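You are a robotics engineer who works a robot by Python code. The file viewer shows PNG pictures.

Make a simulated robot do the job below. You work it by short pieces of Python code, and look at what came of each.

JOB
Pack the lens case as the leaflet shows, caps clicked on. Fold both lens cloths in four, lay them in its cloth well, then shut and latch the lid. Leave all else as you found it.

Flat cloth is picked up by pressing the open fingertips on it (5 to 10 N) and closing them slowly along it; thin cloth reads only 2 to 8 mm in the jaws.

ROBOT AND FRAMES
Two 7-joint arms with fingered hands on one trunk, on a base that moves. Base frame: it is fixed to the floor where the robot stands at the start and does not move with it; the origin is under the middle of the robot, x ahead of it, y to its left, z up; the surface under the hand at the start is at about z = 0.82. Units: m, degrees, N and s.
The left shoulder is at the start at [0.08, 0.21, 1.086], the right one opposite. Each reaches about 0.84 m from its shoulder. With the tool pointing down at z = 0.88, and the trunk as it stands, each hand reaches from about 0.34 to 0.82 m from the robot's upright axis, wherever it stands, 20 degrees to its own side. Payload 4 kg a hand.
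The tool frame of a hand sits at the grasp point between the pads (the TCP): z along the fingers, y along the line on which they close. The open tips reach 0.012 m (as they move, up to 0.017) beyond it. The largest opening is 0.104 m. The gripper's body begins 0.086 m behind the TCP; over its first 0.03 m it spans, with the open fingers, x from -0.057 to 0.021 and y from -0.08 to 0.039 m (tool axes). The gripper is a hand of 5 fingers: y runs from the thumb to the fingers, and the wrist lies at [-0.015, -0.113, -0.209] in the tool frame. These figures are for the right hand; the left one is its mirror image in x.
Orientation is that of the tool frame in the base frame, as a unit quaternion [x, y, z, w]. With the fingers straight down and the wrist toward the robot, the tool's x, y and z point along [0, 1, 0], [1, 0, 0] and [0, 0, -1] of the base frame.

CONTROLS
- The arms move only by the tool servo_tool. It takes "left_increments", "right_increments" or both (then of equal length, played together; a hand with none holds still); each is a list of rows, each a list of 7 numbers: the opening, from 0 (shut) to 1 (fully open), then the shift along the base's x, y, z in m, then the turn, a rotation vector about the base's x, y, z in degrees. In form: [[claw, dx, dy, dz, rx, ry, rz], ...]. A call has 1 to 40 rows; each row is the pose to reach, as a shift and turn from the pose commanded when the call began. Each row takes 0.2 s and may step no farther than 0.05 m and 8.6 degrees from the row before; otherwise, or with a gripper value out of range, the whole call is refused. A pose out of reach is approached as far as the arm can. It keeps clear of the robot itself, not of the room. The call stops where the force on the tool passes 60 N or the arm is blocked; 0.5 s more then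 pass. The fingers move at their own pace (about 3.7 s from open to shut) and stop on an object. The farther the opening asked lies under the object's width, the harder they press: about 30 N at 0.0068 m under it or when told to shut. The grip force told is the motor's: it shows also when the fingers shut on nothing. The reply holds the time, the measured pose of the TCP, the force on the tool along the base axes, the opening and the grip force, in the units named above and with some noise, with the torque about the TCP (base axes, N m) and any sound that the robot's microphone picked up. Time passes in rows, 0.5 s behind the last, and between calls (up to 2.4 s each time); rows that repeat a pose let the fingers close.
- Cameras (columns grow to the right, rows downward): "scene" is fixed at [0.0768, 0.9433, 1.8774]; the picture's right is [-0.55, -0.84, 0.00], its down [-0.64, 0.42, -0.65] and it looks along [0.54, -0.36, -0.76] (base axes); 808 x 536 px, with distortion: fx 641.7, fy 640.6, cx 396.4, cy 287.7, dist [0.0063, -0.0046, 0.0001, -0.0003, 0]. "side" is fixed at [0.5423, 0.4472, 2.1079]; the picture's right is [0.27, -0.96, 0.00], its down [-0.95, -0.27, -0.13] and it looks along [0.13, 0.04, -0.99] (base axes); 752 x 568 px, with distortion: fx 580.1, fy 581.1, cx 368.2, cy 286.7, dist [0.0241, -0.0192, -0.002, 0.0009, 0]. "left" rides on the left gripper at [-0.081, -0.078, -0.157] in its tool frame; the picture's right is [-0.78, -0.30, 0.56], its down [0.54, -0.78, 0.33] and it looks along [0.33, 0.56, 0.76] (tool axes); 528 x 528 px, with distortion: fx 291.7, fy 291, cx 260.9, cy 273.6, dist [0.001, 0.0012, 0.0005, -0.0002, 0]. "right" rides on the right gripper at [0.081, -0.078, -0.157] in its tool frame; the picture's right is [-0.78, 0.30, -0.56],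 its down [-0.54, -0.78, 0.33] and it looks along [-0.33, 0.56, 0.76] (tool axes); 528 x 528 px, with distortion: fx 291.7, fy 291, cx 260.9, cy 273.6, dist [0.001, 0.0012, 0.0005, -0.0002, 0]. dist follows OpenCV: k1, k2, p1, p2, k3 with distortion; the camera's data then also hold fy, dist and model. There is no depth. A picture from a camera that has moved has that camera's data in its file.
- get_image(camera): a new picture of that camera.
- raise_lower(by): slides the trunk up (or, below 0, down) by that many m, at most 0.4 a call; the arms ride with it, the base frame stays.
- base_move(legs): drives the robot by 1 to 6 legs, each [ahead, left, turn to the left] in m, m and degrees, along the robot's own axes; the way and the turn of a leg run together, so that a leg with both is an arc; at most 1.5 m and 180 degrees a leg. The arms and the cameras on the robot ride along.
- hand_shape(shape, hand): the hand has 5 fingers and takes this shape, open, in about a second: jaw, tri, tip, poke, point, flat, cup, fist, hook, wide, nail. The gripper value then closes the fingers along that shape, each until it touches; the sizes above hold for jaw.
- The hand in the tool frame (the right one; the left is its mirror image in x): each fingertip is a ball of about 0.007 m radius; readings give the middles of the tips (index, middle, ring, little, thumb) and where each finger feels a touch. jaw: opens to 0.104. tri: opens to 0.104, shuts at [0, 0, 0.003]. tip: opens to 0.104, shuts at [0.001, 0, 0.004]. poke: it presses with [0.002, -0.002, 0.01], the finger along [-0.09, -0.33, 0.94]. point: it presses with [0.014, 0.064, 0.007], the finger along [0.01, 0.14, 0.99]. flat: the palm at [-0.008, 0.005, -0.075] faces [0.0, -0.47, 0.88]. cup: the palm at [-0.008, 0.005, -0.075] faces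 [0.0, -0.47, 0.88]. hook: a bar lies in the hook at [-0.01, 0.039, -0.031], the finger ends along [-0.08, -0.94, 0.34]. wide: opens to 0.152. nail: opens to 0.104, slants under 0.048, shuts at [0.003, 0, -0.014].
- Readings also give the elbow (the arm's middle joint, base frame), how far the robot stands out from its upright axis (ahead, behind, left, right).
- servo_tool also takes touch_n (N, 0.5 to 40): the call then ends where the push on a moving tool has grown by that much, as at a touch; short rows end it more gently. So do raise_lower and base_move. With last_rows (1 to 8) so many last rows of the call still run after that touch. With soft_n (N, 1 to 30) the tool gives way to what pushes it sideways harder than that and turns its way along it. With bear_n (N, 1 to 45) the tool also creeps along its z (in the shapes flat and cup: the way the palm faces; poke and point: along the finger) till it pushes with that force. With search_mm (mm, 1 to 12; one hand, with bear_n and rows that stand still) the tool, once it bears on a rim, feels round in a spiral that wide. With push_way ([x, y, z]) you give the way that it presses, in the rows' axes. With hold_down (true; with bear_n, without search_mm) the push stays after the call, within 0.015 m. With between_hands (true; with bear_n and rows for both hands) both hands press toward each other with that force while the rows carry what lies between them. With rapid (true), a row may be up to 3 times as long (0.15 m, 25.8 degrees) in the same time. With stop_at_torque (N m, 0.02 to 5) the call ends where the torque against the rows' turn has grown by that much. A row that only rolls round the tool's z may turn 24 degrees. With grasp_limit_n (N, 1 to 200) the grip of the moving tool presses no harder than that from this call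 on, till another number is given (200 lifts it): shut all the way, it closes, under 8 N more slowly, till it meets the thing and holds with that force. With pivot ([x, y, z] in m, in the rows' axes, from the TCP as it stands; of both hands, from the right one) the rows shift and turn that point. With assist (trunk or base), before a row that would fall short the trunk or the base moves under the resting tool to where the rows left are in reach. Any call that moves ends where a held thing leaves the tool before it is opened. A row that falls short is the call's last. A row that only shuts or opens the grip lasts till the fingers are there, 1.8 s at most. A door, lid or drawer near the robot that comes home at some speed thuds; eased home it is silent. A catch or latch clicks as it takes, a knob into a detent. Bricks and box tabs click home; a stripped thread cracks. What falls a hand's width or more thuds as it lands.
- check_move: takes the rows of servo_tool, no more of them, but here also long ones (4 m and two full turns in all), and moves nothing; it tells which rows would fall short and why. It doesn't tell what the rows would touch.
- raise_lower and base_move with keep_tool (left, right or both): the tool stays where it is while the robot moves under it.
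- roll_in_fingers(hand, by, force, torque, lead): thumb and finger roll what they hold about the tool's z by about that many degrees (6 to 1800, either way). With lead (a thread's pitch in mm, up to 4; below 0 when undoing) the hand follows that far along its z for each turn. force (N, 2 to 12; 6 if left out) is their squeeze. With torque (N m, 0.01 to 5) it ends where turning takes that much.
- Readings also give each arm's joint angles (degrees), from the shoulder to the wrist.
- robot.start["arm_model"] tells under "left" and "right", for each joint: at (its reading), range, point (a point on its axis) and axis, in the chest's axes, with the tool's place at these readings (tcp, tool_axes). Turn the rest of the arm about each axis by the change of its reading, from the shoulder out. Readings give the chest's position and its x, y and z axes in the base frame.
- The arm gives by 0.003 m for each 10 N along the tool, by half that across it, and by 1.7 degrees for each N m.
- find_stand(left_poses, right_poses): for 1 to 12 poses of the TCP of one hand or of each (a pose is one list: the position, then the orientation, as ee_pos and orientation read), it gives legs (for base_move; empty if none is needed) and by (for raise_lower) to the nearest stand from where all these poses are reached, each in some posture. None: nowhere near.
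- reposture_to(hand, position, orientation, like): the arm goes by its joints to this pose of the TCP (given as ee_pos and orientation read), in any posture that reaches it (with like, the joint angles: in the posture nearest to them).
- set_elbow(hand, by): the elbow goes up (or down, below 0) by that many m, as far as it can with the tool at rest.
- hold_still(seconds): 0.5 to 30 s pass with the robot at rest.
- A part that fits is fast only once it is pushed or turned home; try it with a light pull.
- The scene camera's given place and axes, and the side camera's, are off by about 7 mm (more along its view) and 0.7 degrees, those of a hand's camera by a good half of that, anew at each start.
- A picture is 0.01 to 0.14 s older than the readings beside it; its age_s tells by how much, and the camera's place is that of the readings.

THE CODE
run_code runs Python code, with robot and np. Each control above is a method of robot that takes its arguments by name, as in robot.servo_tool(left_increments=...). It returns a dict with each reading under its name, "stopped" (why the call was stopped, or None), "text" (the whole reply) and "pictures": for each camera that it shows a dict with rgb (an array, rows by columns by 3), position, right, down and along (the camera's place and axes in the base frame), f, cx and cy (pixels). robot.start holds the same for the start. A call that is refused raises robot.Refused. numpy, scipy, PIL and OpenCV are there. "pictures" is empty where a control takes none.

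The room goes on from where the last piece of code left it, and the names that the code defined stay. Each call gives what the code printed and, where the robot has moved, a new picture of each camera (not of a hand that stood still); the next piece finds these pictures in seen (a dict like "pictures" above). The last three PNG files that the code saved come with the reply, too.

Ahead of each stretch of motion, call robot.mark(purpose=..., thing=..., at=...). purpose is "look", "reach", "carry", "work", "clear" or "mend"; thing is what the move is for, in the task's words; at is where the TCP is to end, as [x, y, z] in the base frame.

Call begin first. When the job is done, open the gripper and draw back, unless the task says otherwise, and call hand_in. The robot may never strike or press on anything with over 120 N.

Request:
begin()

```text
The code runs in /workdir/runs/start0.
t: 0.0
left_ee_pos: [0.3998, 0.4225, 1.1774]
left_orientation: [0.706, 0.708, 0.0, -0.002]
left_wrist_force: [0.0, 0.0, 0.0]
left_torque: [0.0, 0.0, 0.0]
left_opening: 0.1037
left_gripper_force: 0.1
left_shape: jaw
left_fingertips: [[-0.0062, 0.0579, 0.0027], [0.0112, 0.0583, 0.0046], [0.0281, 0.06, 0.0001], [0.0428, 0.057, -0.0186], [-0.0007, -0.0583, 0.0015]]
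left_joint angles: [74.4, 101.2, -29.0, 81.5, 85.4, -115.4, 9.5]
left_elbow: [0.151, 0.499, 1.127]
right_ee_pos: [0.6049, 0.0056, 1.1959]
right_orientation: [0.707, 0.707, -0.001, 0.0]
right_wrist_force: [0.0, 0.0, 0.0]
right_torque: [0.0, 0.0, 0.0]
right_opening: 0.1037
right_gripper_force: 0.1
right_shape: jaw
right_fingertips: [[0.0056, 0.0587, 0.0032], [-0.0115, 0.0587, 0.0039], [-0.028, 0.0589, 0.0007], [-0.0426, 0.0572, -0.0193], [0.0007, -0.0586, 0.0017]]
right_joint angles: [-18.4, 107.9, -19.7, 37.2, 8.4, -109.5, 23.6]
right_elbow: [0.359, -0.125, 1.16]
trunk travel left (down, up): [-0.461, 0.379]
robot x, y, heading: [-0.0016, -0.0007, -0.1]
stands out: [0.68, 0.27, 0.56, 0.29]
chest position: [0.0029, 0.0018, 1.0855]
chest axes: [[1.0, 0.0, -0.0027], [0.0, 1.0, -0.0016], [0.0027, 0.0016, 1.0]]
at 0 s; pictures: scene, right, left, side
```

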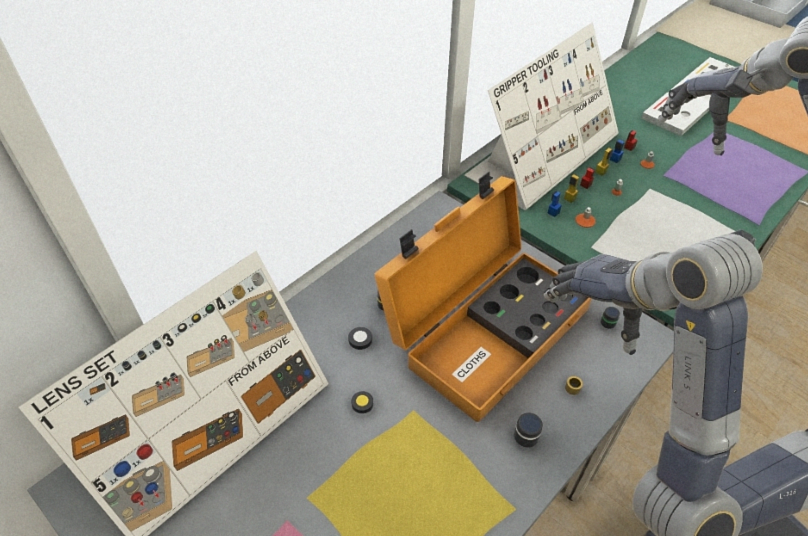

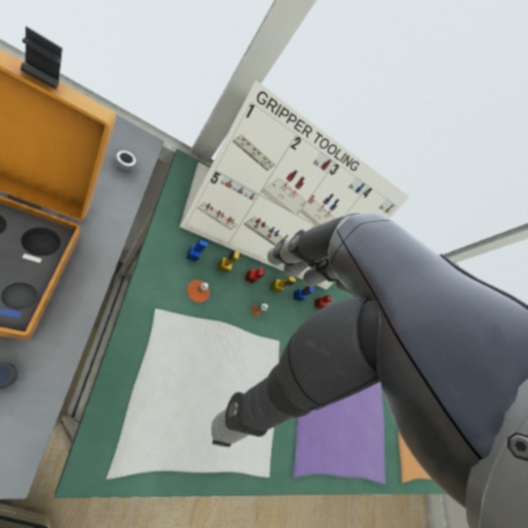

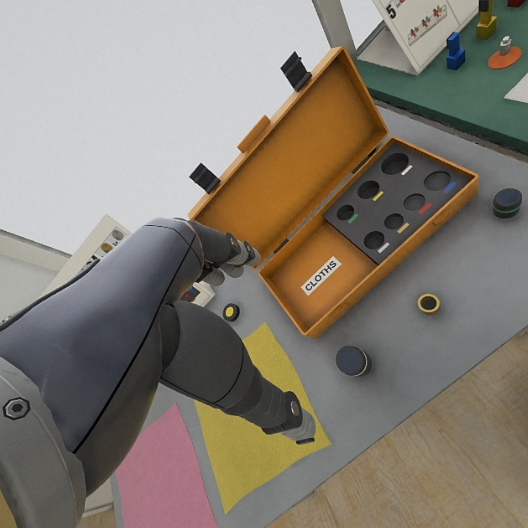

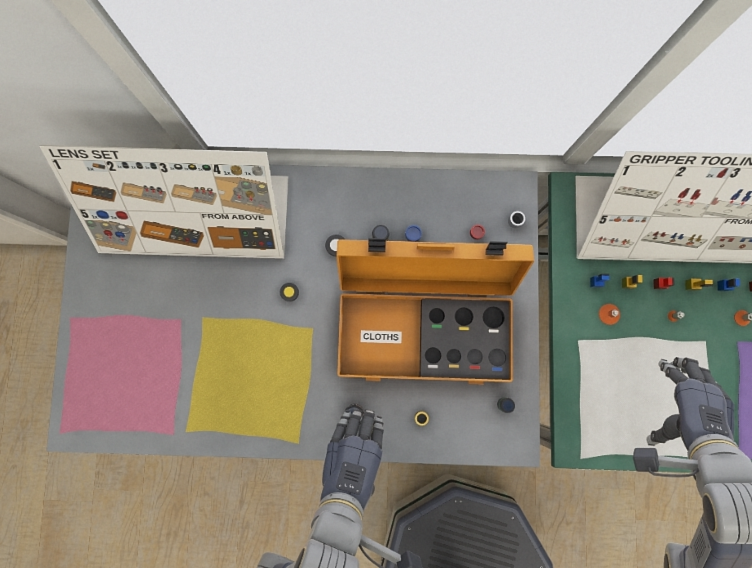

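```python
import cv2, numpy as np
from PIL import Image
st=robot.start
print(st.keys())
P=st['pictures']
for k,v in P.items():
    print(k,{a:(b if a!='rgb' else b.shape) for a,b in v.items()})
def crop(img,x0,y0,x1,y1,s,name):
    c=img[y0:y1,x0:x1]
    c=cv2.resize(c,None,fx=s,fy=s,interpolation=cv2.INTER_CUBIC)
    Image.fromarray(c).save(name)
crop(P['scene']['rgb'],10,240,340,536,4,'a.png')
crop(P['side']['rgb'],30,135,300,270,5,'b.png')
crop(P['side']['rgb'],270,195,550,440,5,'c.png')
print(st['arm_model'])
```

```text
dict_keys(['stopped', 'text', 't', 'left_ee_pos', 'left_orientation', 'left_wrist_force', 'left_torque', 'left_opening', 'left_gripper_force', 'left_shape', 'left_fingertips', 'left_joint angles', 'left_elbow', 'right_ee_pos', 'right_orientation', 'right_wrist_force', 'right_torque', 'right_opening', 'right_gripper_force', 'right_shape', 'right_fingertips', 'right_joint angles', 'right_elbow', 'trunk travel left (down, up)', 'robot x, y, heading', 'stands out', 'chest position', 'chest axes', 'pictures', 'arm_model'])
scene {'position': array([0.0768, 0.9433, 1.8774]), 'right': array([-0.548 , -0.8365,  0.    ]), 'down': array([-0.6353,  0.4163, -0.6504]), 'along': array([ 0.544 , -0.3565, -0.7596]), 'f': 641.7, 'cx': 396.4, 'cy': 287.7, 'fy': 640.6, 'dist': array([ 0.0063, -0.0046,  0.0001, -0.0003,  0.    ]), 'model': 'radial', 'age_s': 0.105, 'rgb': (536, 808, 3)}
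right {'position': array([0.5268, 0.0858, 1.3529]), 'right': array([ 0.2968, -0.7754,  0.5574]), 'down': array([-0.7765, -0.5357, -0.3318]), 'along': array([ 0.5559, -0.3343, -0.761 ]), 'f': 291.7, 'cx': 260.9, 'cy': 273.6, 'fy': 291.0, 'dist': array([ 0.001 ,  0.0012,  0.0005, -0.0002,  0.    ]), 'model': 'radial', 'age_s': 0.045, 'rgb': (528, 528, 3)}
left {'position': array([0.3223, 0.3406, 1.3346]), 'right': array([-0.2951, -0.7752, -0.5586]), 'down': array([-0.779 ,  0.5337, -0.329 ]), 'along': array([ 0.5532,  0.338 , -0.7614]), 'f': 291.7, 'cx': 260.9, 'cy': 273.6, 'fy': 291.0, 'dist': array([ 0.001 ,  0.0012,  0.0005, -0.0002,  0.    ]), 'model': 'radial', 'age_s': 0.034, 'rgb': (528, 528, 3)}
side {'position': array([0.5423, 0.4472, 2.1079]), 'right': array([ 0.2716, -0.9624,  0.    ]), 'down': array([-0.9536, -0.2691, -0.1348]), 'along': array([ 0.1298,  0.0366, -0.9909]), 'f': 580.1, 'cx': 368.2, 'cy': 286.7, 'fy': 581.1, 'dist': array([ 0.0241, -0.0192, -0.002 ,  0.0009,  0.    ]), 'model': 'radial', 'age_s': 0.083, 'rgb': (568, 752, 3)}
{'left': {'at': [74.41, 101.2, -28.97, 81.53, 85.41, -115.35, 9.47], 'range': [[-107.0, 107.0], [-66.0, 124.0], [-147.0, 147.0], [2.0, 147.0], [-164.0, 164.0], [-115.0, 115.0], [-172.0, 172.0]], 'point': [[0.0769, 0.2081, 0.0706], [0.0771, 0.2082, 0.0006], [0.1008, 0.2933, 0.0183], [0.1477, 0.4975, 0.0424], [0.1872, 0.4633, 0.1254], [0.2796, 0.4321, 0.3046], [0.3218, 0.4326, 0.2487]], 'axis': [[-0.0027, -0.0016, 1.0], [0.9632, -0.2688, 0.0021], [-0.2632, -0.9445, -0.1964], [0.8692, -0.1438, -0.473], [-0.4528, 0.1529, -0.8784], [-0.1285, -0.9861, -0.1054], [-0.6035, -0.0066, 0.7973]], 'slides': [False, False, False, False, False, False, False], 'tcp': [0.3935, 0.4187, 0.0955], 'tool_axes': [[-0.0027, 1.0, 0.0061], [1.0, 0.0027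, 0.0021], [0.0021, 0.0061, -1.0]]}, 'right': {'at': [-18.37, 107.93, -19.7, 37.24, 8.37, -109.46, 23.58], 'range': [[-107.0, 107.0], [-66.0, 124.0], [-147.0, 147.0], [2.0, 147.0], [-164.0, 164.0], [-115.0, 115.0], [-172.0, 172.0]], 'point': [[0.0769, -0.2119, 0.07], [0.0771, -0.2118, 0.0], [0.1583, -0.1848, 0.0279], [0.3554, -0.1265, 0.0753], [0.3851, -0.0904, 0.1615], [0.4842, -0.0137, 0.3225], [0.5266, -0.0136, 0.2667]], 'axis': [[0.0027, 0.0016, -1.0], [0.3152, -0.949, -0.0007], [0.9021, 0.2994, 0.3107], [0.1974, -0.9267, 0.3198], [0.486, 0.3758, 0.789], [0.3191, -0.9168, 0.2401], [0.6051, 0.0021, -0.7961]], 'slides': [False, False, False, False, False, False, False], 'tcp': [0.5985, 0.0018, 0.1138], 'tool_axes': [[-0.0006, 1.0, 0.0022], [1.0, 0.0006, 0.0041], [0.0041, 0.0022, -1.0]]}}
at 0 s; pictures: a.png, b.png, c.png
```

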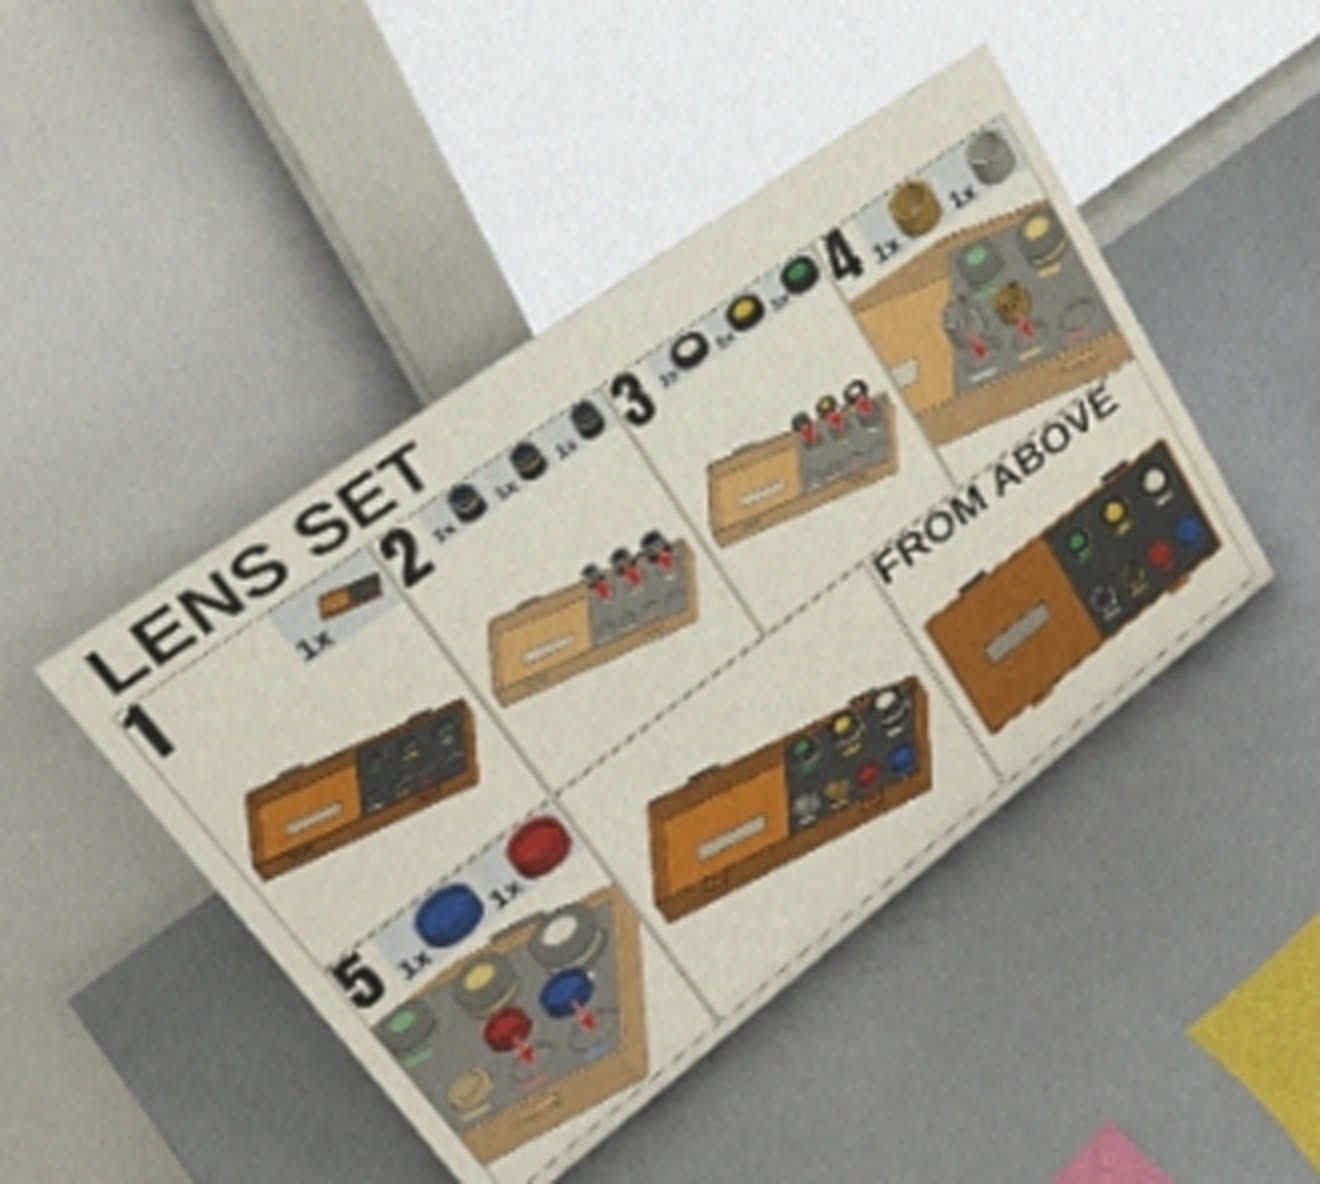

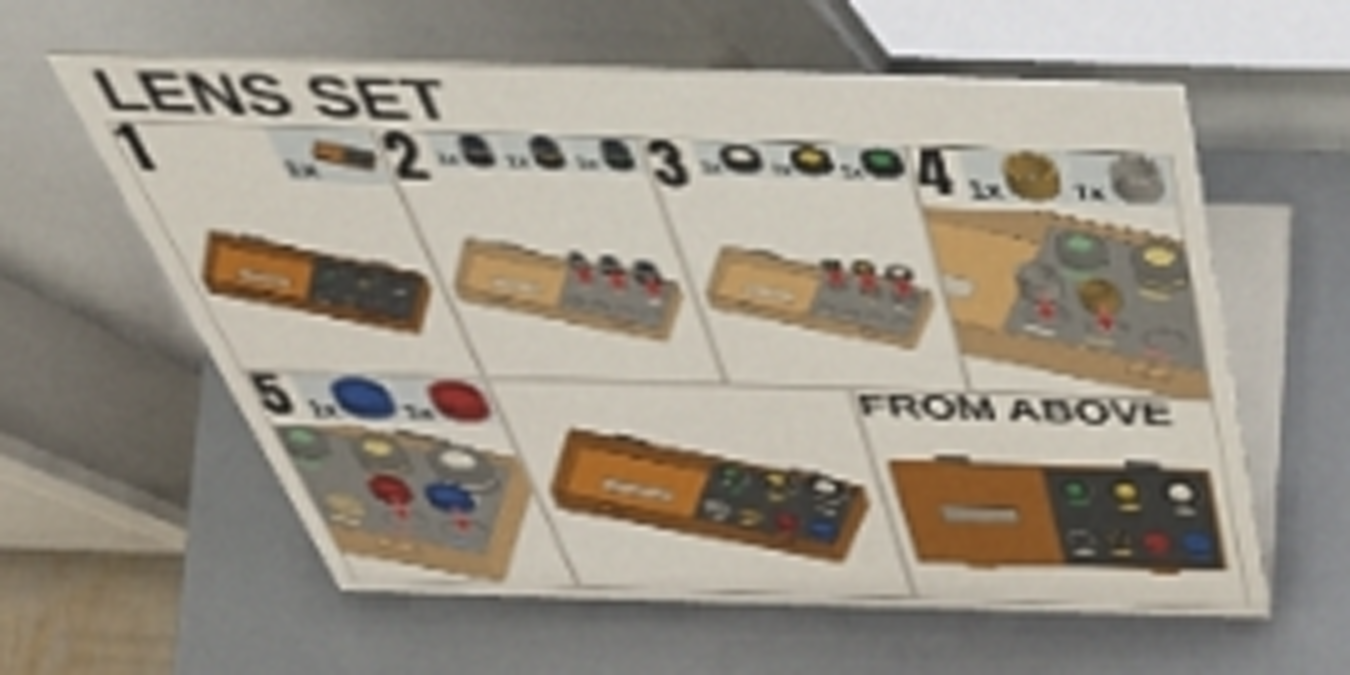

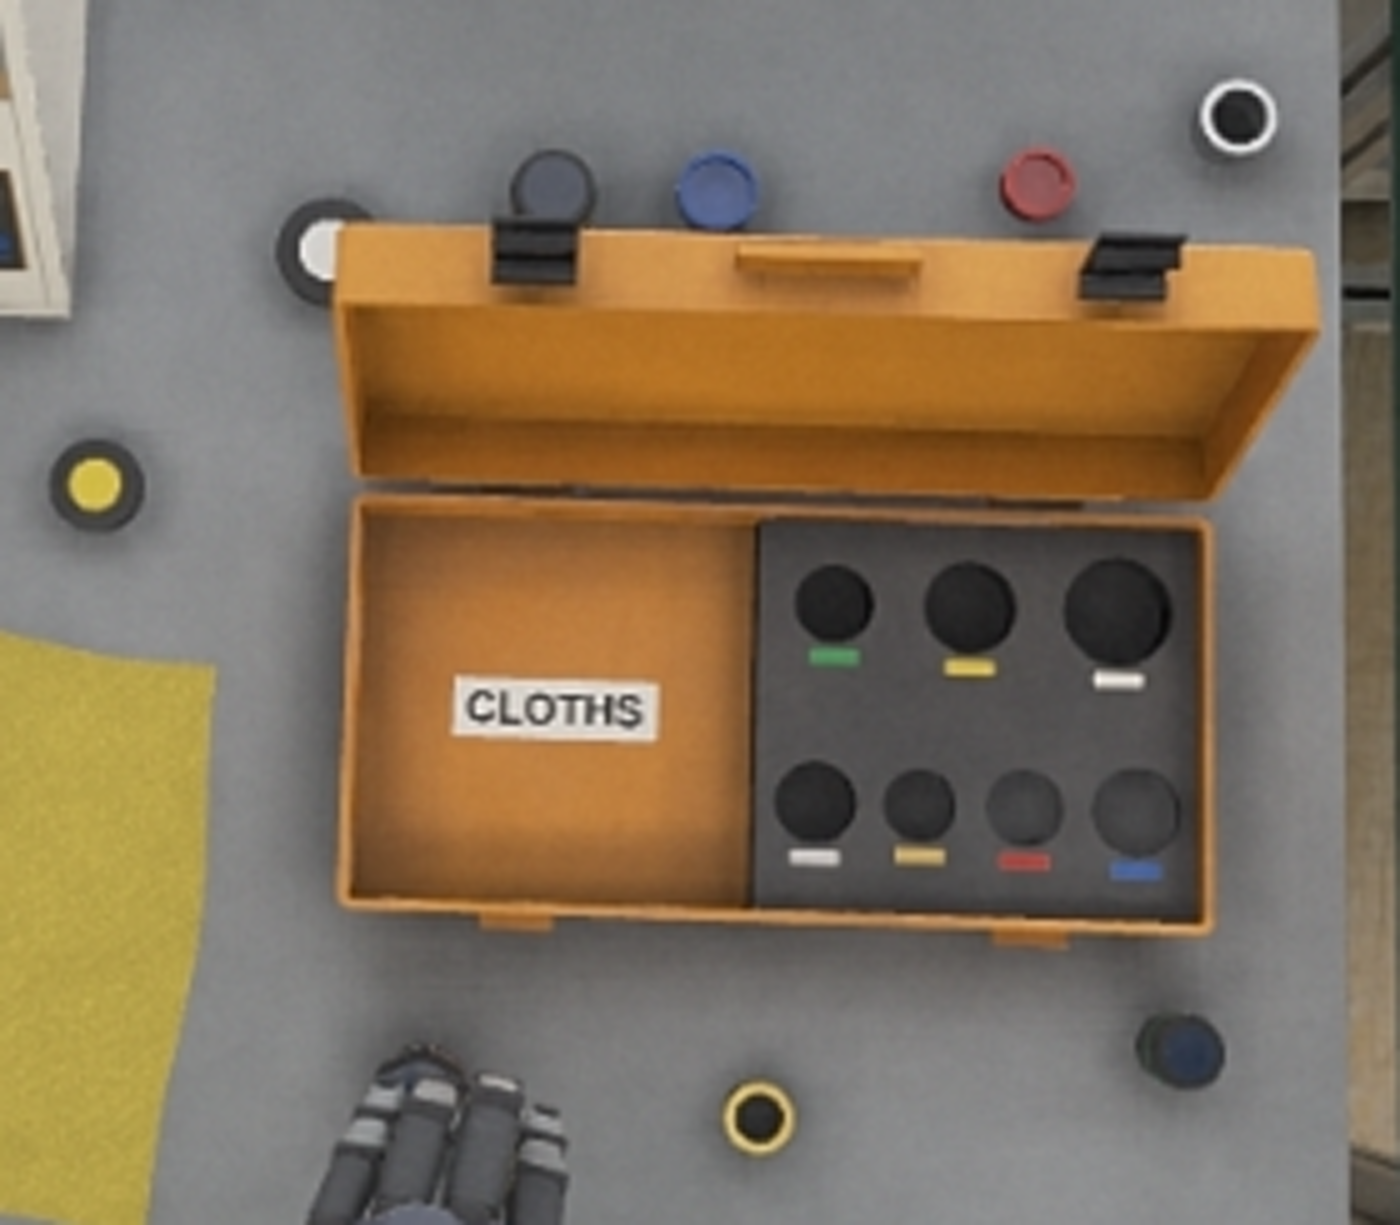

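```python
def grab(cam,n=1):
    ims=[]
    for i in range(n):
        r=robot.get_image(camera=cam)
        p=r['pictures'][cam]
        ims.append(p['rgb'].astype(np.float32))
    p=dict(p); p['rgb']=np.clip(np.mean(ims,0),0,255).astype(np.uint8); p['f32']=np.mean(ims,0)
    return p
S0={c:grab(c,8) for c in ['scene','side','left','right']}
print(robot.get_image(camera='side')['text'])
crop(S0['scene']['rgb'],330,160,650,460,4,'a.png')
crop(S0['left']['rgb'],200,30,528,400,4,'b.png')
crop(S0['right']['rgb'],0,10,200,410,3,'c.png')
```

```text
taken
at 0 s; pictures: a.png, b.png, c.png
```

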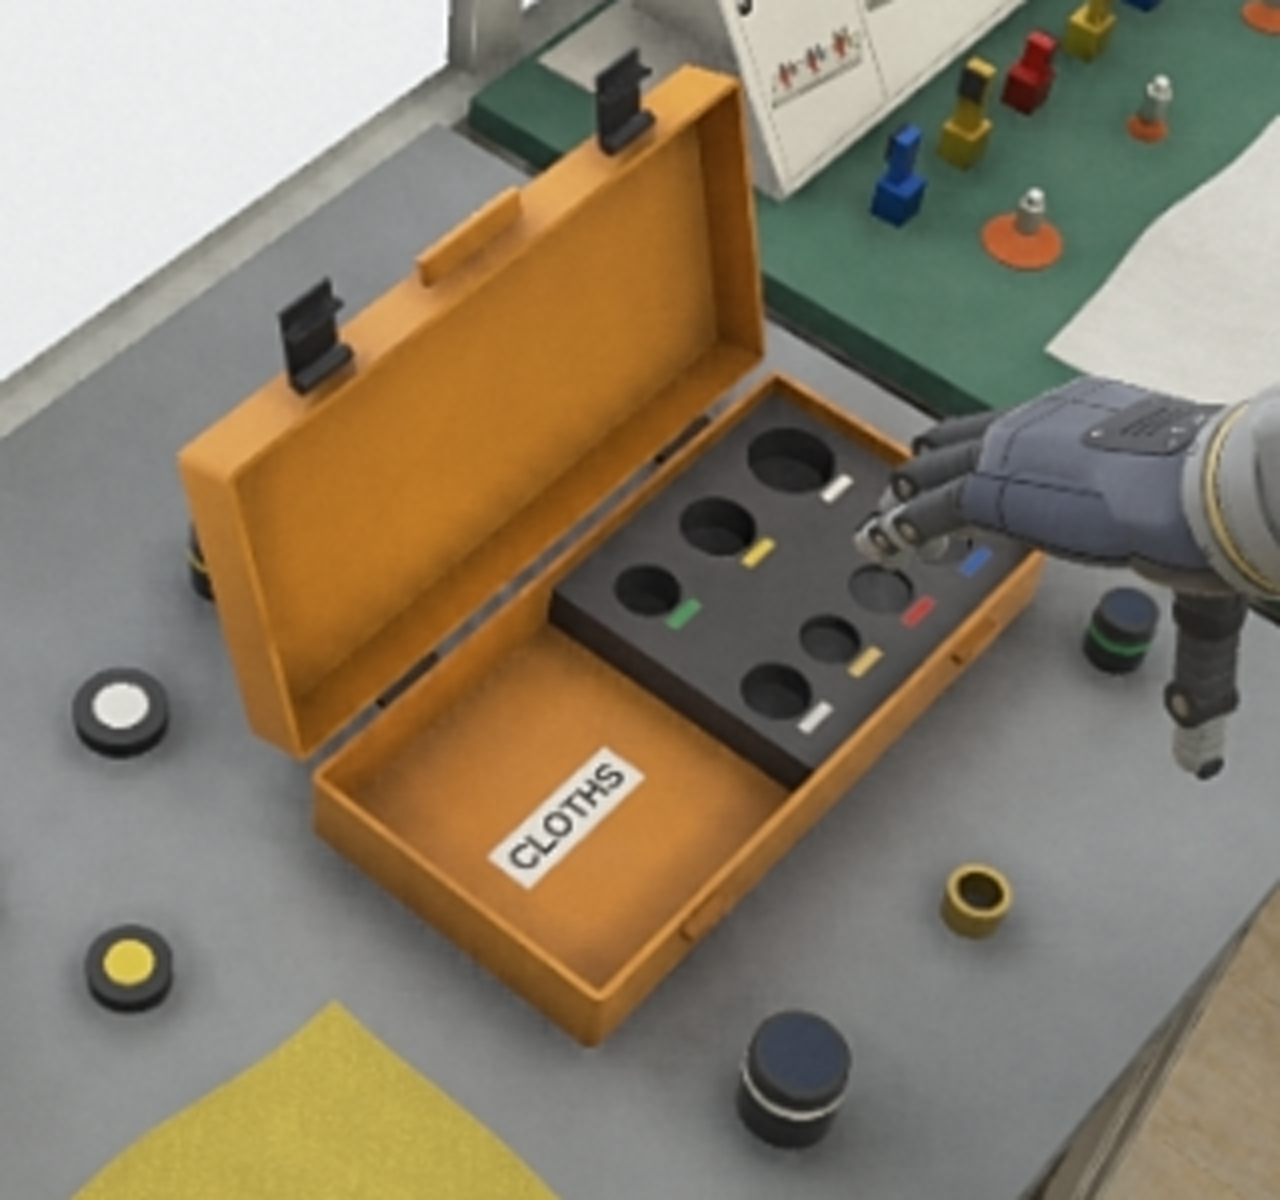

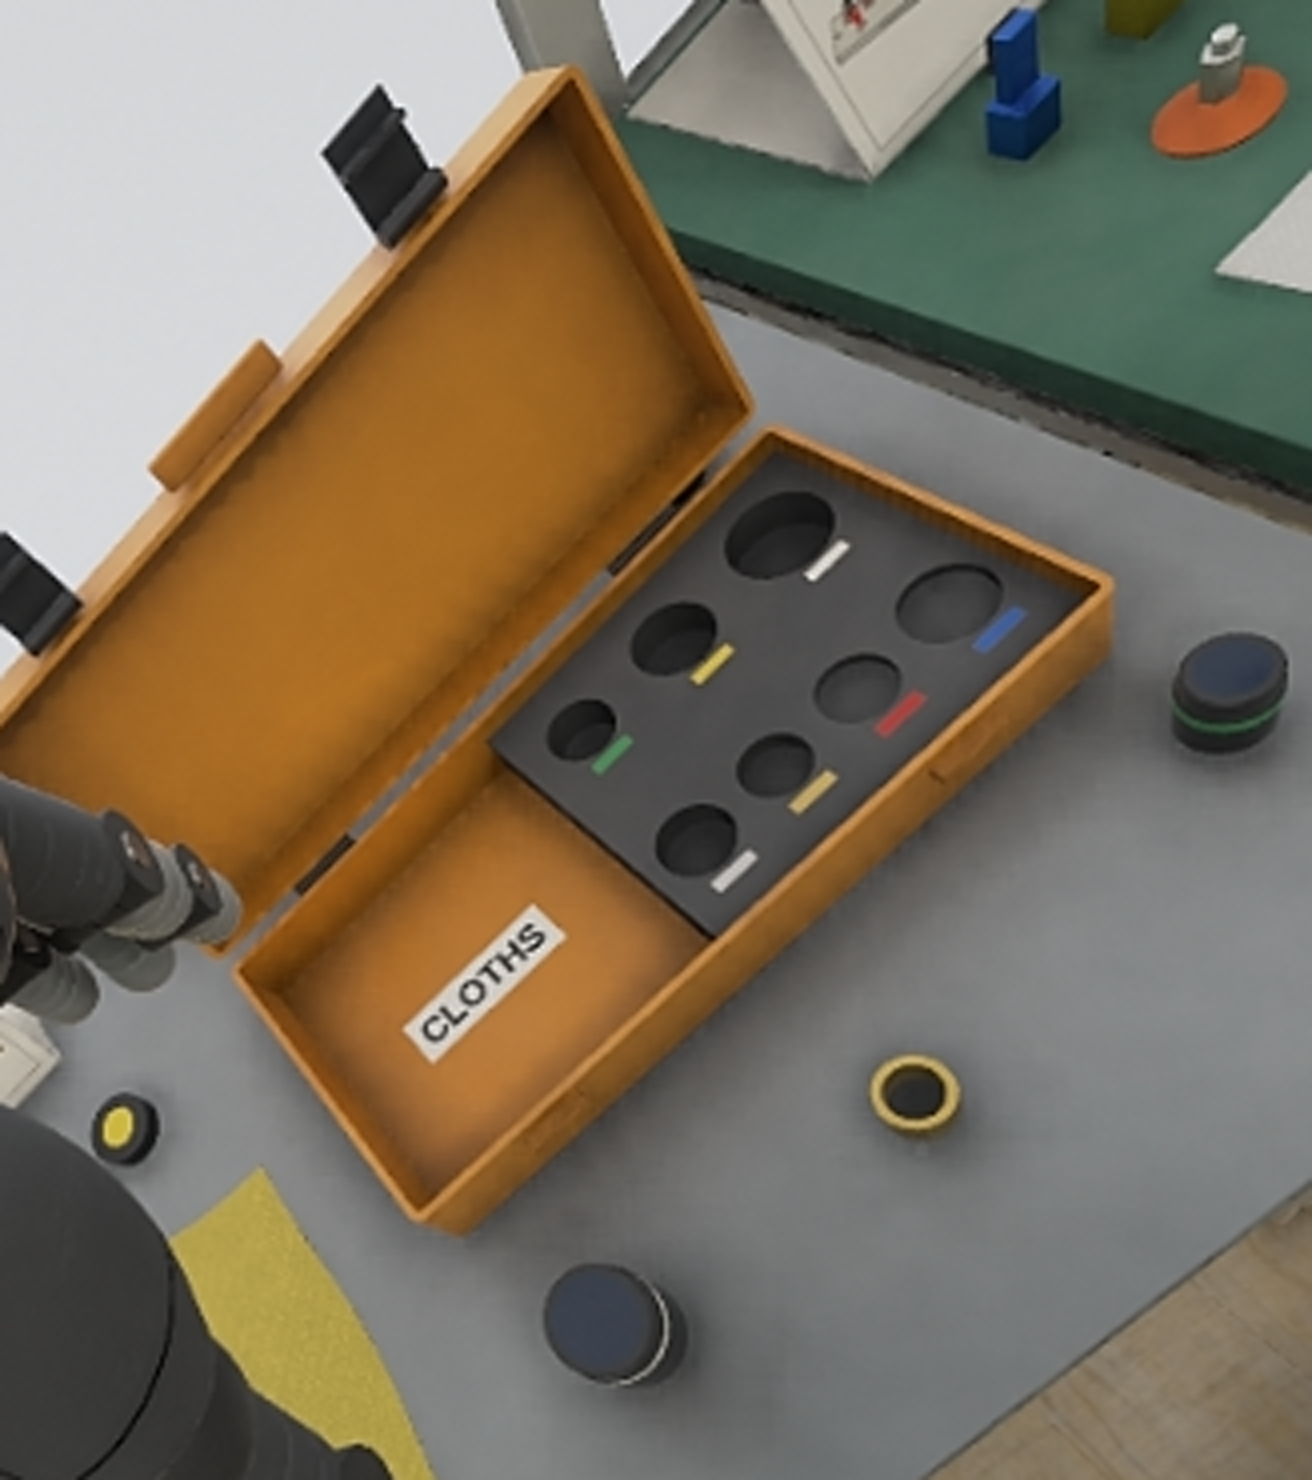

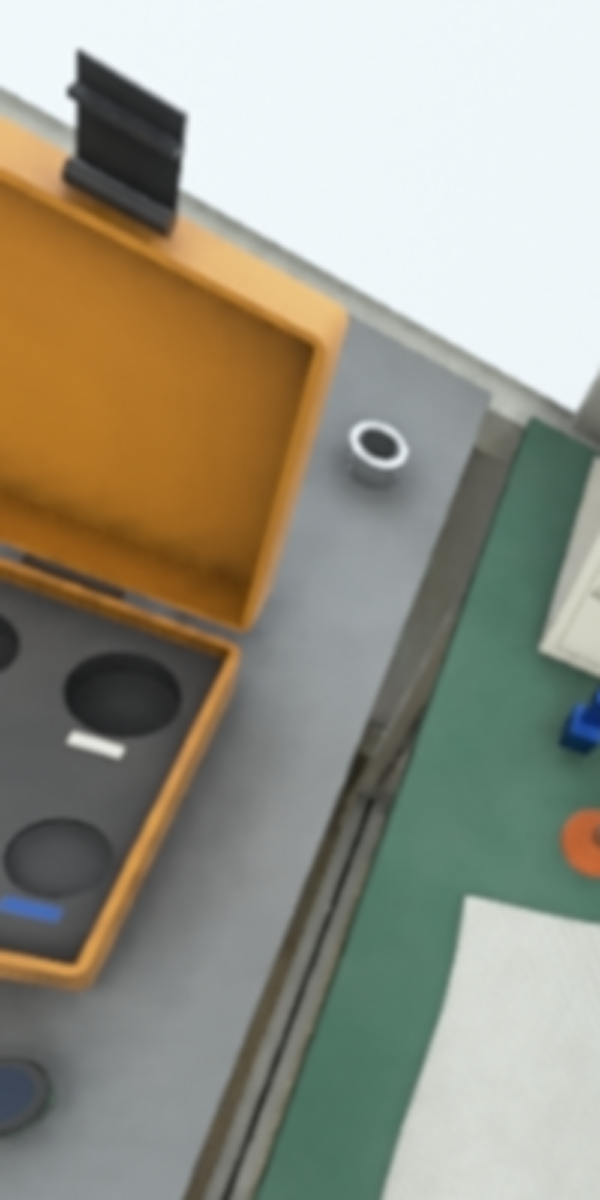

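```python
from scipy.spatial.transform import Rotation as Rot
from scipy.optimize import least_squares
np.set_printoptions(precision=4,suppress=True,linewidth=160)
def camR(p):
    R=np.array([p['right'],p['down'],p['along']],float)
    u,s,vt=np.linalg.svd(R); return u@vt
def K(p): return np.array([[p['f'],0,p['cx']],[0,p['fy'],p['cy']],[0,0,1.]])
def proj(p,X):
    X=np.atleast_2d(np.array(X,float))
    Xc=(X-p['position'])@camR(p).T
    x=Xc[:,0]/Xc[:,2]; y=Xc[:,1]/Xc[:,2]
    k1,k2,p1,p2,k3=p['dist']; r2=x*x+y*y
    d=1+k1*r2+k2*r2**2+k3*r2**3
    xd=x*d+2*p1*x*y+p2*(r2+2*x*x); yd=y*d+p1*(r2+2*y*y)+2*p2*x*y
    return np.stack([xd*p['f']+p['cx'],yd*p['fy']+p['cy']],1)
def ray(p,uv):
    n=cv2.undistortPoints(np.array(uv,float).reshape(-1,1,2),K(p),np.array(p['dist'],float)).reshape(-1,2)
    d=np.c_[n,np.ones(len(n))]@camR(p)
    return d/np.linalg.norm(d,axis=1,keepdims=True)
def onz(p,uv,z):
    d=ray(p,uv); t=(z-p['position'][2])/d[:,2]
    o=p['position']+d*t[:,None]
    return o[0] if len(o)==1 else o
def tri(obs):
    A=np.zeros((3,3));b=np.zeros(3)
    for p,uv in obs:
        d=ray(p,uv)[0];M=np.eye(3)-np.outer(d,d);A+=M;b+=M@p['position']
    X=np.linalg.solve(A,b)
    return X,[np.round(proj(p,X)[0]-np.array(uv),1) for p,uv in obs]
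def uncrop(x0,y0,s,u,v): return (x0+(u+0.5)/s-0.5,y0+(v+0.5)/s-0.5)
sc=lambda u,v:uncrop(330,160,4,u,v)
lf=lambda u,v:uncrop(200,30,4,u,v)
sd=lambda u,v:uncrop(270,195,5,u,v)
rt=lambda u,v:uncrop(0,10,3,u,v)
pts={
'lab_green':dict(scene=sc(683,613),left=lf(613,754),side=sd(834,657)),
'lab_yel':dict(scene=sc(758,552),left=lf(713,664),side=sd(970,667)),
'lab_white':dict(scene=sc(837,489),left=lf(827,560),side=sd(1119,680),right=rt(96,745)),
'lab_silver':dict(scene=sc(815,716),left=lf(734,871),side=sd(814,857)),
'lab_brass':dict(scene=sc(865,661),left=lf(813,791),side=sd(919,856)),
'lab_red':dict(scene=sc(919,611),left=lf(901,714),side=sd(1024,862)),
'lab_blue':dict(scene=sc(975,562),left=lf(999,629),side=sd(1136,871),right=rt(31,909)),
'cl_a':dict(scene=sc(489,855),left=lf(403,1028),side=sd(455,675)),
'cl_b':dict(scene=sc(607,747),left=lf(537,905),side=sd(659,684)),
'cl_c':dict(scene=sc(645,777),left=lf(567,936),side=sd(657,742)),
'cl_d':dict(scene=sc(528,889),left=lf(432,1063),side=sd(452,735)),
'brass':dict(scene=sc(978,888),left=lf(915,1092),side=sd(759,1118)),
'ycap':dict(scene=sc(129,961),left=lf(117,1127),side=sd(96,484)),
'wcap':dict(scene=sc(118,705),side=sd(329,250)),
'glens':dict(scene=sc(1126,611),left=lf(1235,667),side=sd(1188,1051)),
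'wlens':dict(scene=sc(801,1056),left=lf(599,1320)),
'silver':dict(right=rt(379,444),side=sd(1239,117)),
'ycorner':dict(scene=sc(335,999),left=lf(262,1166),side=sd(216,666)),
'rimFL':dict(scene=sc(601,997),left=lf(421,1217),side=sd(343,904)),
'rimBL':dict(scene=sc(319,775),left=lf(239,971),side=sd(357,499)),
'rimBR':dict(scene=sc(777,374),left=lf(772,432),side=sd(1209,524),right=rt(235,648)),
'rimFR':dict(left=lf(1107,583),side=sd(1207,928),right=rt(86,969)),
'lidL':dict(scene=sc(229,481),side=sd(340,301)),
'lidR':dict(scene=sc(735,85),left=lf(574,72),side=sd(1314,326),right=rt(324,342)),
'lidLb':dict(scene=sc(303,752),side=sd(359,473)),
'lidRb':dict(scene=sc(762,355),left=lf(749,411),side=sd(1215,494),right=rt(250,622)),
}
for k,o in pts.items():
    X,e=tri([(S0[c],uv) for c,uv in o.items()]); print(k,X,e)
```

```text
lab_green [0.6533 0.3285 0.8531] [array([-6.9, -3.7]), array([ 4.6, -1. ]), array([-1.4,  4.9])]
lab_yel [0.665  0.2702 0.8512] [array([-7.4, -3.4]), array([ 5.1, -1.3]), array([-1.2,  5.1])]
lab_white [0.6762 0.2095 0.8555] [array([-8.2, -4.3]), array([ 4.1, -1.9]), array([-2.,  5.]), array([0.6, 3.7])]
lab_silver [0.5683 0.315  0.8511] [array([-7.6, -3.7]), array([ 5.7, -0.9]), array([-1.5,  4.9])]
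lab_brass [0.5813 0.2712 0.8499] [array([-7.8, -3.5]), array([ 6.1, -0.9]), array([-1.3,  4.8])]
lab_red [0.5911 0.2265 0.8483] [array([-8.1, -3.2]), array([ 6.5, -1.3]), array([-1. ,  4.9])]
lab_blue [0.5999 0.1826 0.8528] [array([-8.8, -4.1]), array([ 5. , -1.7]), array([-2.1,  4.8]), array([1.3, 4.1])]
cl_a [0.6023 0.4854 0.8288] [array([-6.5, -4.6]), array([ 3.9, -0.3]), array([-1.7,  4.9])]
cl_b [0.6231 0.3974 0.825 ] [array([-6.8, -4. ]), array([ 4.2, -0.7]), array([-1.5,  4.9])]
cl_c [0.5988 0.3923 0.8247] [array([-6.8, -4.3]), array([ 4.7, -0.5]), array([-1.8,  4.6])]
cl_d [0.5773 0.48   0.8268] [array([-6.4, -4.7]), array([ 4.2, -0.1]), array([-1.8,  4.6])]
brass [0.4559 0.3078 0.8342] [array([-8.1, -3.3]), array([ 7.1, -0.7]), array([-1.6,  4.6])]
ycap [0.6412 0.6614 0.8382] [array([-4.9, -5.1]), array([3.2, 0.1]), array([-2.,  4.])]
wcap [0.7772 0.5861 0.8164] [array([-4.3, -1.2]), array([2. , 3.5])]
glens [0.5342 0.137  0.8449] [array([-8.7, -2.7]), array([ 8.2, -0.5]), array([0.1, 4.7])]
wlens [0.4147 0.4533 0.8824] [array([-4.1, -4.5]), array([4.4, 5.9])]
silver [0.9425 0.2189 0.8498] [array([ 1.5, -0.1]), array([-1.1,  0.6])]
ycorner [0.5788 0.5891 0.8248] [array([-5.6, -5.1]), array([3.6, 0.1]), array([-1.9,  4.2])]
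rimFL [0.4957 0.5037 0.8655] [array([-6.6, -5. ]), array([4.5, 0.6]), array([-1.7,  4.4])]
rimBL [0.6621 0.5436 0.8686] [array([-5.9, -4.1]), array([ 2.8, -0.2]), array([-0.8,  4.8])]
rimBR [0.7494 0.1913 0.8682] [array([-8.1, -3.8]), array([ 3.2, -3.3]), array([-2.1,  5.3]), array([0.4, 4.4])]
rimFR [0.5926 0.1516 0.8568] [array([ 1.2, -1.6]), array([-2.5,  0.8]), array([ 3.1, -0.8])]
lidL [0.7202 0.5529 1.0243] [array([-5.2, -1.5]), array([2.5, 4.4])]
lidR [0.802  0.2047 1.0408] [array([-7.6, -4.2]), array([ 1.9, -3.6]), array([-0.9,  6.1]), array([-0.3,  5.7])]
lidLb [0.6774 0.5408 0.8581] [array([-5.1, -1.4]), array([2.2, 4.2])]
lidRb [0.7618 0.1933 0.8752] [array([-8.3, -4.4]), array([ 3.5, -3.3]), array([-2. ,  5.1]), array([-0.4,  4.9])]
at 0 s; pictures: none, as the robot has not moved
```

```python
CAMS=['scene','side','left','right']
corr={c:np.zeros(6) for c in CAMS}
def fix(p,c,cr=None):
    cr=corr[c] if cr is None else cr
    R=camR(p); q=dict(p)
    q['position']=np.array(p['position'])+cr[:3]@R
    R2=Rot.from_rotvec(cr[3:]).as_matrix()@R
    q['right'],q['down'],q['along']=R2
    return q
OBS=[] # (name, cam, pic, uv, sigma)
for k,o in pts.items():
    for c,uv in o.items():
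        OBS.append((k,c,S0[c],np.array(uv),0.3 if k.startswith(('lab','cl_')) else 0.6))
KNOWN={}  # name -> (xyz, sigma)
ZG={'lab':[k for k in pts if k.startswith('lab')],'cl':['cl_a','cl_b','cl_c','cl_d'],'rim':['rimFL','rimBL','rimBR','rimFR']}
ZFIX={'ycorner':(0.822,0.004)}
def BA(verbose=True):
    global corr,PT
    names=sorted({o[0] for o in OBS})
    X0=[]
    for n in names:
        ob=[(fix(o[2],o[1]),o[3]) for o in OBS if o[0]==n]
        if n in KNOWN: X0.append(KNOWN[n][0])
        else: X0.append(tri(ob)[0])
    idx={n:i for i,n in enumerate(names)}
    groups={}
    for o in OBS: groups.setdefault((o[1],id(o[2])),[]).append(o)
    def res(v):
        cr={c:v[6*i:6*i+6] for i,c in enumerate(CAMS)}
        X=v[24:].reshape(-1,3); r=[]
        for (c,_),os_ in groups.items():
            p=fix(os_[0][2],c,cr[c])
            e=proj(p,X[[idx[o[0]] for o in os_]])-np.array([o[3] for o in os_])
            r.append((e/np.array([o[4] for o in os_])[:,None]).ravel())
        for c in CAMS:
            k=1 if c in('scene','side') else 0.55
            r.append(cr[c][:3]/(k*np.array([0.004,0.004,0.008])))
            r.append(cr[c][3:]/(k*np.radians(0.5)))
        for n,(x,s) in KNOWN.items():
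            if n in idx: r.append((X[idx[n]]-x)/s)
        for g,ns in ZG.items():
            z=np.array([X[idx[n],2] for n in ns if n in idx]); r.append((z-z.mean())/0.0004)
        for n,(z,s) in ZFIX.items(): r.append([(X[idx[n],2]-z)/s])
        return np.concatenate(r)
    v0=np.concatenate([np.concatenate([corr[c] for c in CAMS]),np.ravel(X0)])
    s=least_squares(res,v0,x_scale=0.001,loss='soft_l1',f_scale=2.0)
    corr={c:s.x[6*i:6*i+6] for i,c in enumerate(CAMS)}
    PT={n:s.x[24:].reshape(-1,3)[i] for n,i in idx.items()}
    if verbose:
        print('cost',s.cost)
        for c in CAMS: print(c,corr[c][:3]*1000,np.degrees(corr[c][3:]))
        for n in names:
            print(n,PT[n],[ (o[1],np.round(proj(fix(o[2],o[1]),PT[n])[0]-o[3],1).tolist()) for o in OBS if o[0]==n] if verbose==2 else '')
BA(2)
def tips(r,h):
    R=Rot.from_quat(r[h+'_orientation']).as_matrix()
    return np.array(r[h+'_ee_pos'])+np.array(r[h+'_fingertips'])@R.T
def overlay(p,X,x0,y0,x1,y1,s,name=None,rad=None):
    c=cv2.resize(p['rgb'][y0:y1,x0:x1],None,fx=s,fy=s,interpolation=cv2.INTER_CUBIC)
    if X is not None:
        X=np.atleast_2d(X)
        uv=proj(p,X)
        for (u,v),x in zip(uv,X):
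            if not(abs(u)<5000 and abs(v)<5000): continue
            pp=(int(round((u-x0+0.5)*s-0.5)),int(round((v-y0+0.5)*s-0.5)))
            cv2.circle(c,pp,1,(255,0,0),-1)
            if rad: cv2.circle(c,pp,int(round(s*rad*p['f']/((x-p['position'])@p['along']))),(0,255,0),1)
    if name: Image.fromarray(c).save(name)
    return c
T=np.r_[tips(st,'left'),tips(st,'right')]
a=overlay(fix(S0['scene'],'scene'),T,520,230,680,390,5,None,0.007)
b=overlay(fix(S0['scene'],'scene'),T,620,40,780,200,5,None,0.007)
Image.fromarray(np.hstack([a,b])).save('a.png')
a=overlay(fix(S0['side'],'side'),T,300,380,420,500,6,None,0.007)
b=overlay(fix(S0['side'],'side'),T,630,340,750,460,6,None,0.007)
Image.fromarray(np.hstack([a,b])).save('b.png')
a=overlay(fix(S0['left'],'left'),T,150,210,350,470,4,None,0.007)
b=overlay(fix(S0['right'],'right'),T,180,210,380,470,4,None,0.007)
Image.fromarray(np.hstack([a,b])).save('c.png')
```

```text
cost 21.865374560167297
scene [-1.9099 -1.5879  2.4598] [-0.3151  0.7639  0.3542]
side [ 1.1299  1.0275 -7.4738] [ 0.1648  0.3231 -0.2048]
left [-0.0395 -0.0485 -2.6718] [-0.0937 -0.2464  0.5478]
right [-1.2267  0.3561  3.8633] [ 0.226   0.0421 -0.1109]
brass [0.4585 0.312  0.8425] [('scene', [0.3, 0.3]), ('left', [-0.2, -0.3]), ('side', [0.1, 0.0])]
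cl_a [0.6067 0.4894 0.8272] [('scene', [-0.4, 0.1]), ('left', [0.3, -0.0]), ('side', [0.1, 0.1])]
cl_b [0.627  0.4013 0.827 ] [('scene', [0.0, 0.0]), ('left', [-0.2, -0.1]), ('side', [0.0, 0.2])]
cl_c [0.6025 0.3961 0.827 ] [('scene', [0.1, -0.2]), ('left', [0.1, 0.1]), ('side', [-0.2, -0.1])]
cl_d [0.5811 0.4839 0.827 ] [('scene', [0.0, -0.2]), ('left', [0.1, 0.2]), ('side', [-0.0, -0.1])]
glens [0.5359 0.1445 0.859 ] [('scene', [0.4, -0.2]), ('left', [-0.5, 0.5]), ('side', [0.8, 0.1])]
lab_blue [0.6031 0.1849 0.8558] [('scene', [-0.0, -0.1]), ('left', [0.0, 0.0]), ('side', [-0.1, -0.0]), ('right', [0.0, 0.0])]
lab_brass [0.5843 0.2756 0.8558] [('scene', [0.0, 0.0]), ('left', [-0.0, 0.0]), ('side', [0.0, -0.0])]
lab_green [0.6573 0.3326 0.8558] [('scene', [0.2, 0.1]), ('left', [-0.1, -0.0]), ('side', [-0.0, -0.1])]
lab_red [0.5938 0.2316 0.8558] [('scene', [-0.1, 0.1]), ('left', [-0.0, -0.1]), ('side', [0.1, 0.1])]
lab_silver [0.5715 0.319  0.8558] [('scene', [0.0, 0.1]), ('left', [-0.0, -0.1]), ('side', [-0.0, 0.1])]
lab_white [0.6801 0.2116 0.8558] [('scene', [-0.1, -0.1]), ('left', [0.3, 0.2]), ('side', [-0.1, 0.1]), ('right', [0.1, -0.3])]
lab_yel [0.6685 0.2747 0.8557] [('scene', [0.0, 0.0]), ('left', [-0.1, -0.1]), ('side', [-0.0, 0.1])]
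lidL [0.7198 0.5622 1.0382] [('scene', [-0.1, -0.0]), ('side', [0.0, 0.0])]
lidLb [0.6765 0.551  0.8776] [('scene', [-0.1, -0.0]), ('side', [0.0, 0.1])]
lidR [0.8082 0.2066 1.0391] [('scene', [0.1, -0.2]), ('left', [-0.3, 0.3]), ('side', [0.4, 0.1]), ('right', [-0.0, 0.1])]
lidRb [0.7671 0.1954 0.8739] [('scene', [-0.6, -0.2]), ('left', [0.2, -0.6]), ('side', [-0.4, -0.2]), ('right', [-0.3, 0.6])]
rimBL [0.667  0.5483 0.8666] [('scene', [-0.2, 0.4]), ('left', [-0.3, -0.0]), ('side', [0.7, 0.1])]
rimBR [0.7544 0.1935 0.8667] [('scene', [-0.4, 0.5]), ('left', [-0.1, -0.4]), ('side', [-0.5, 0.1]), ('right', [0.3, 0.4])]
rimFL [0.4988 0.5073 0.8666] [('scene', [0.1, -0.2]), ('left', [-0.2, 0.5]), ('side', [0.4, -0.1])]
rimFR [0.5888 0.1519 0.8665] [('left', [0.3, -0.2]), ('side', [0.4, -0.5]), ('right', [-0.5, -0.1])]
silver [0.9395 0.2188 0.846 ] [('right', [-0.1, 0.0]), ('side', [0.1, -0.1])]
wcap [0.7755 0.5963 0.8355] [('scene', [0.5, 0.1]), ('side', [-0.3, -0.5])]
wlens [0.4267 0.4538 0.8709] [('scene', [-0.2, -0.2]), ('left', [0.1, 0.2])]
ycap [0.6454 0.6671 0.8353] [('scene', [0.2, -0.1]), ('left', [0.2, 0.1]), ('side', [-0.3, -0.2])]
ycorner [0.5826 0.5936 0.823 ] [('scene', [0.0, -0.0]), ('left', [0.1, 0.1]), ('side', [-0.0, -0.2])]
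Traceback (most recent call last):
  File "code4", line 79, in <module>
    b=overlay(fix(S0['right'],'right'),T,180,210,380,470,4,None,0.007)
  File "code4", line 68, in overlay
    if rad: cv2.circle(c,pp,int(round(s*rad*p['f']/((x-p['position'])@p['along']))),(0,255,0),1)
            ~~~~~~~~~~^^^^^^^^^^^^^^^^^^^^^^^^^^^^^^^^^^^^^^^^^^^^^^^^^^^^^^^^^^^^^^^^^^^^^^^^^^
cv2.error: OpenCV(4.12.0) /io/opencv/modules/imgproc/src/drawing.cpp:1912: error: (-215:Assertion failed) radius >= 0 && thickness <= MAX_THICKNESS && 0 <= shift && shift <= XY_SHIFT in function 'circle'
at 0 s; pictures: a.png, b.png
```

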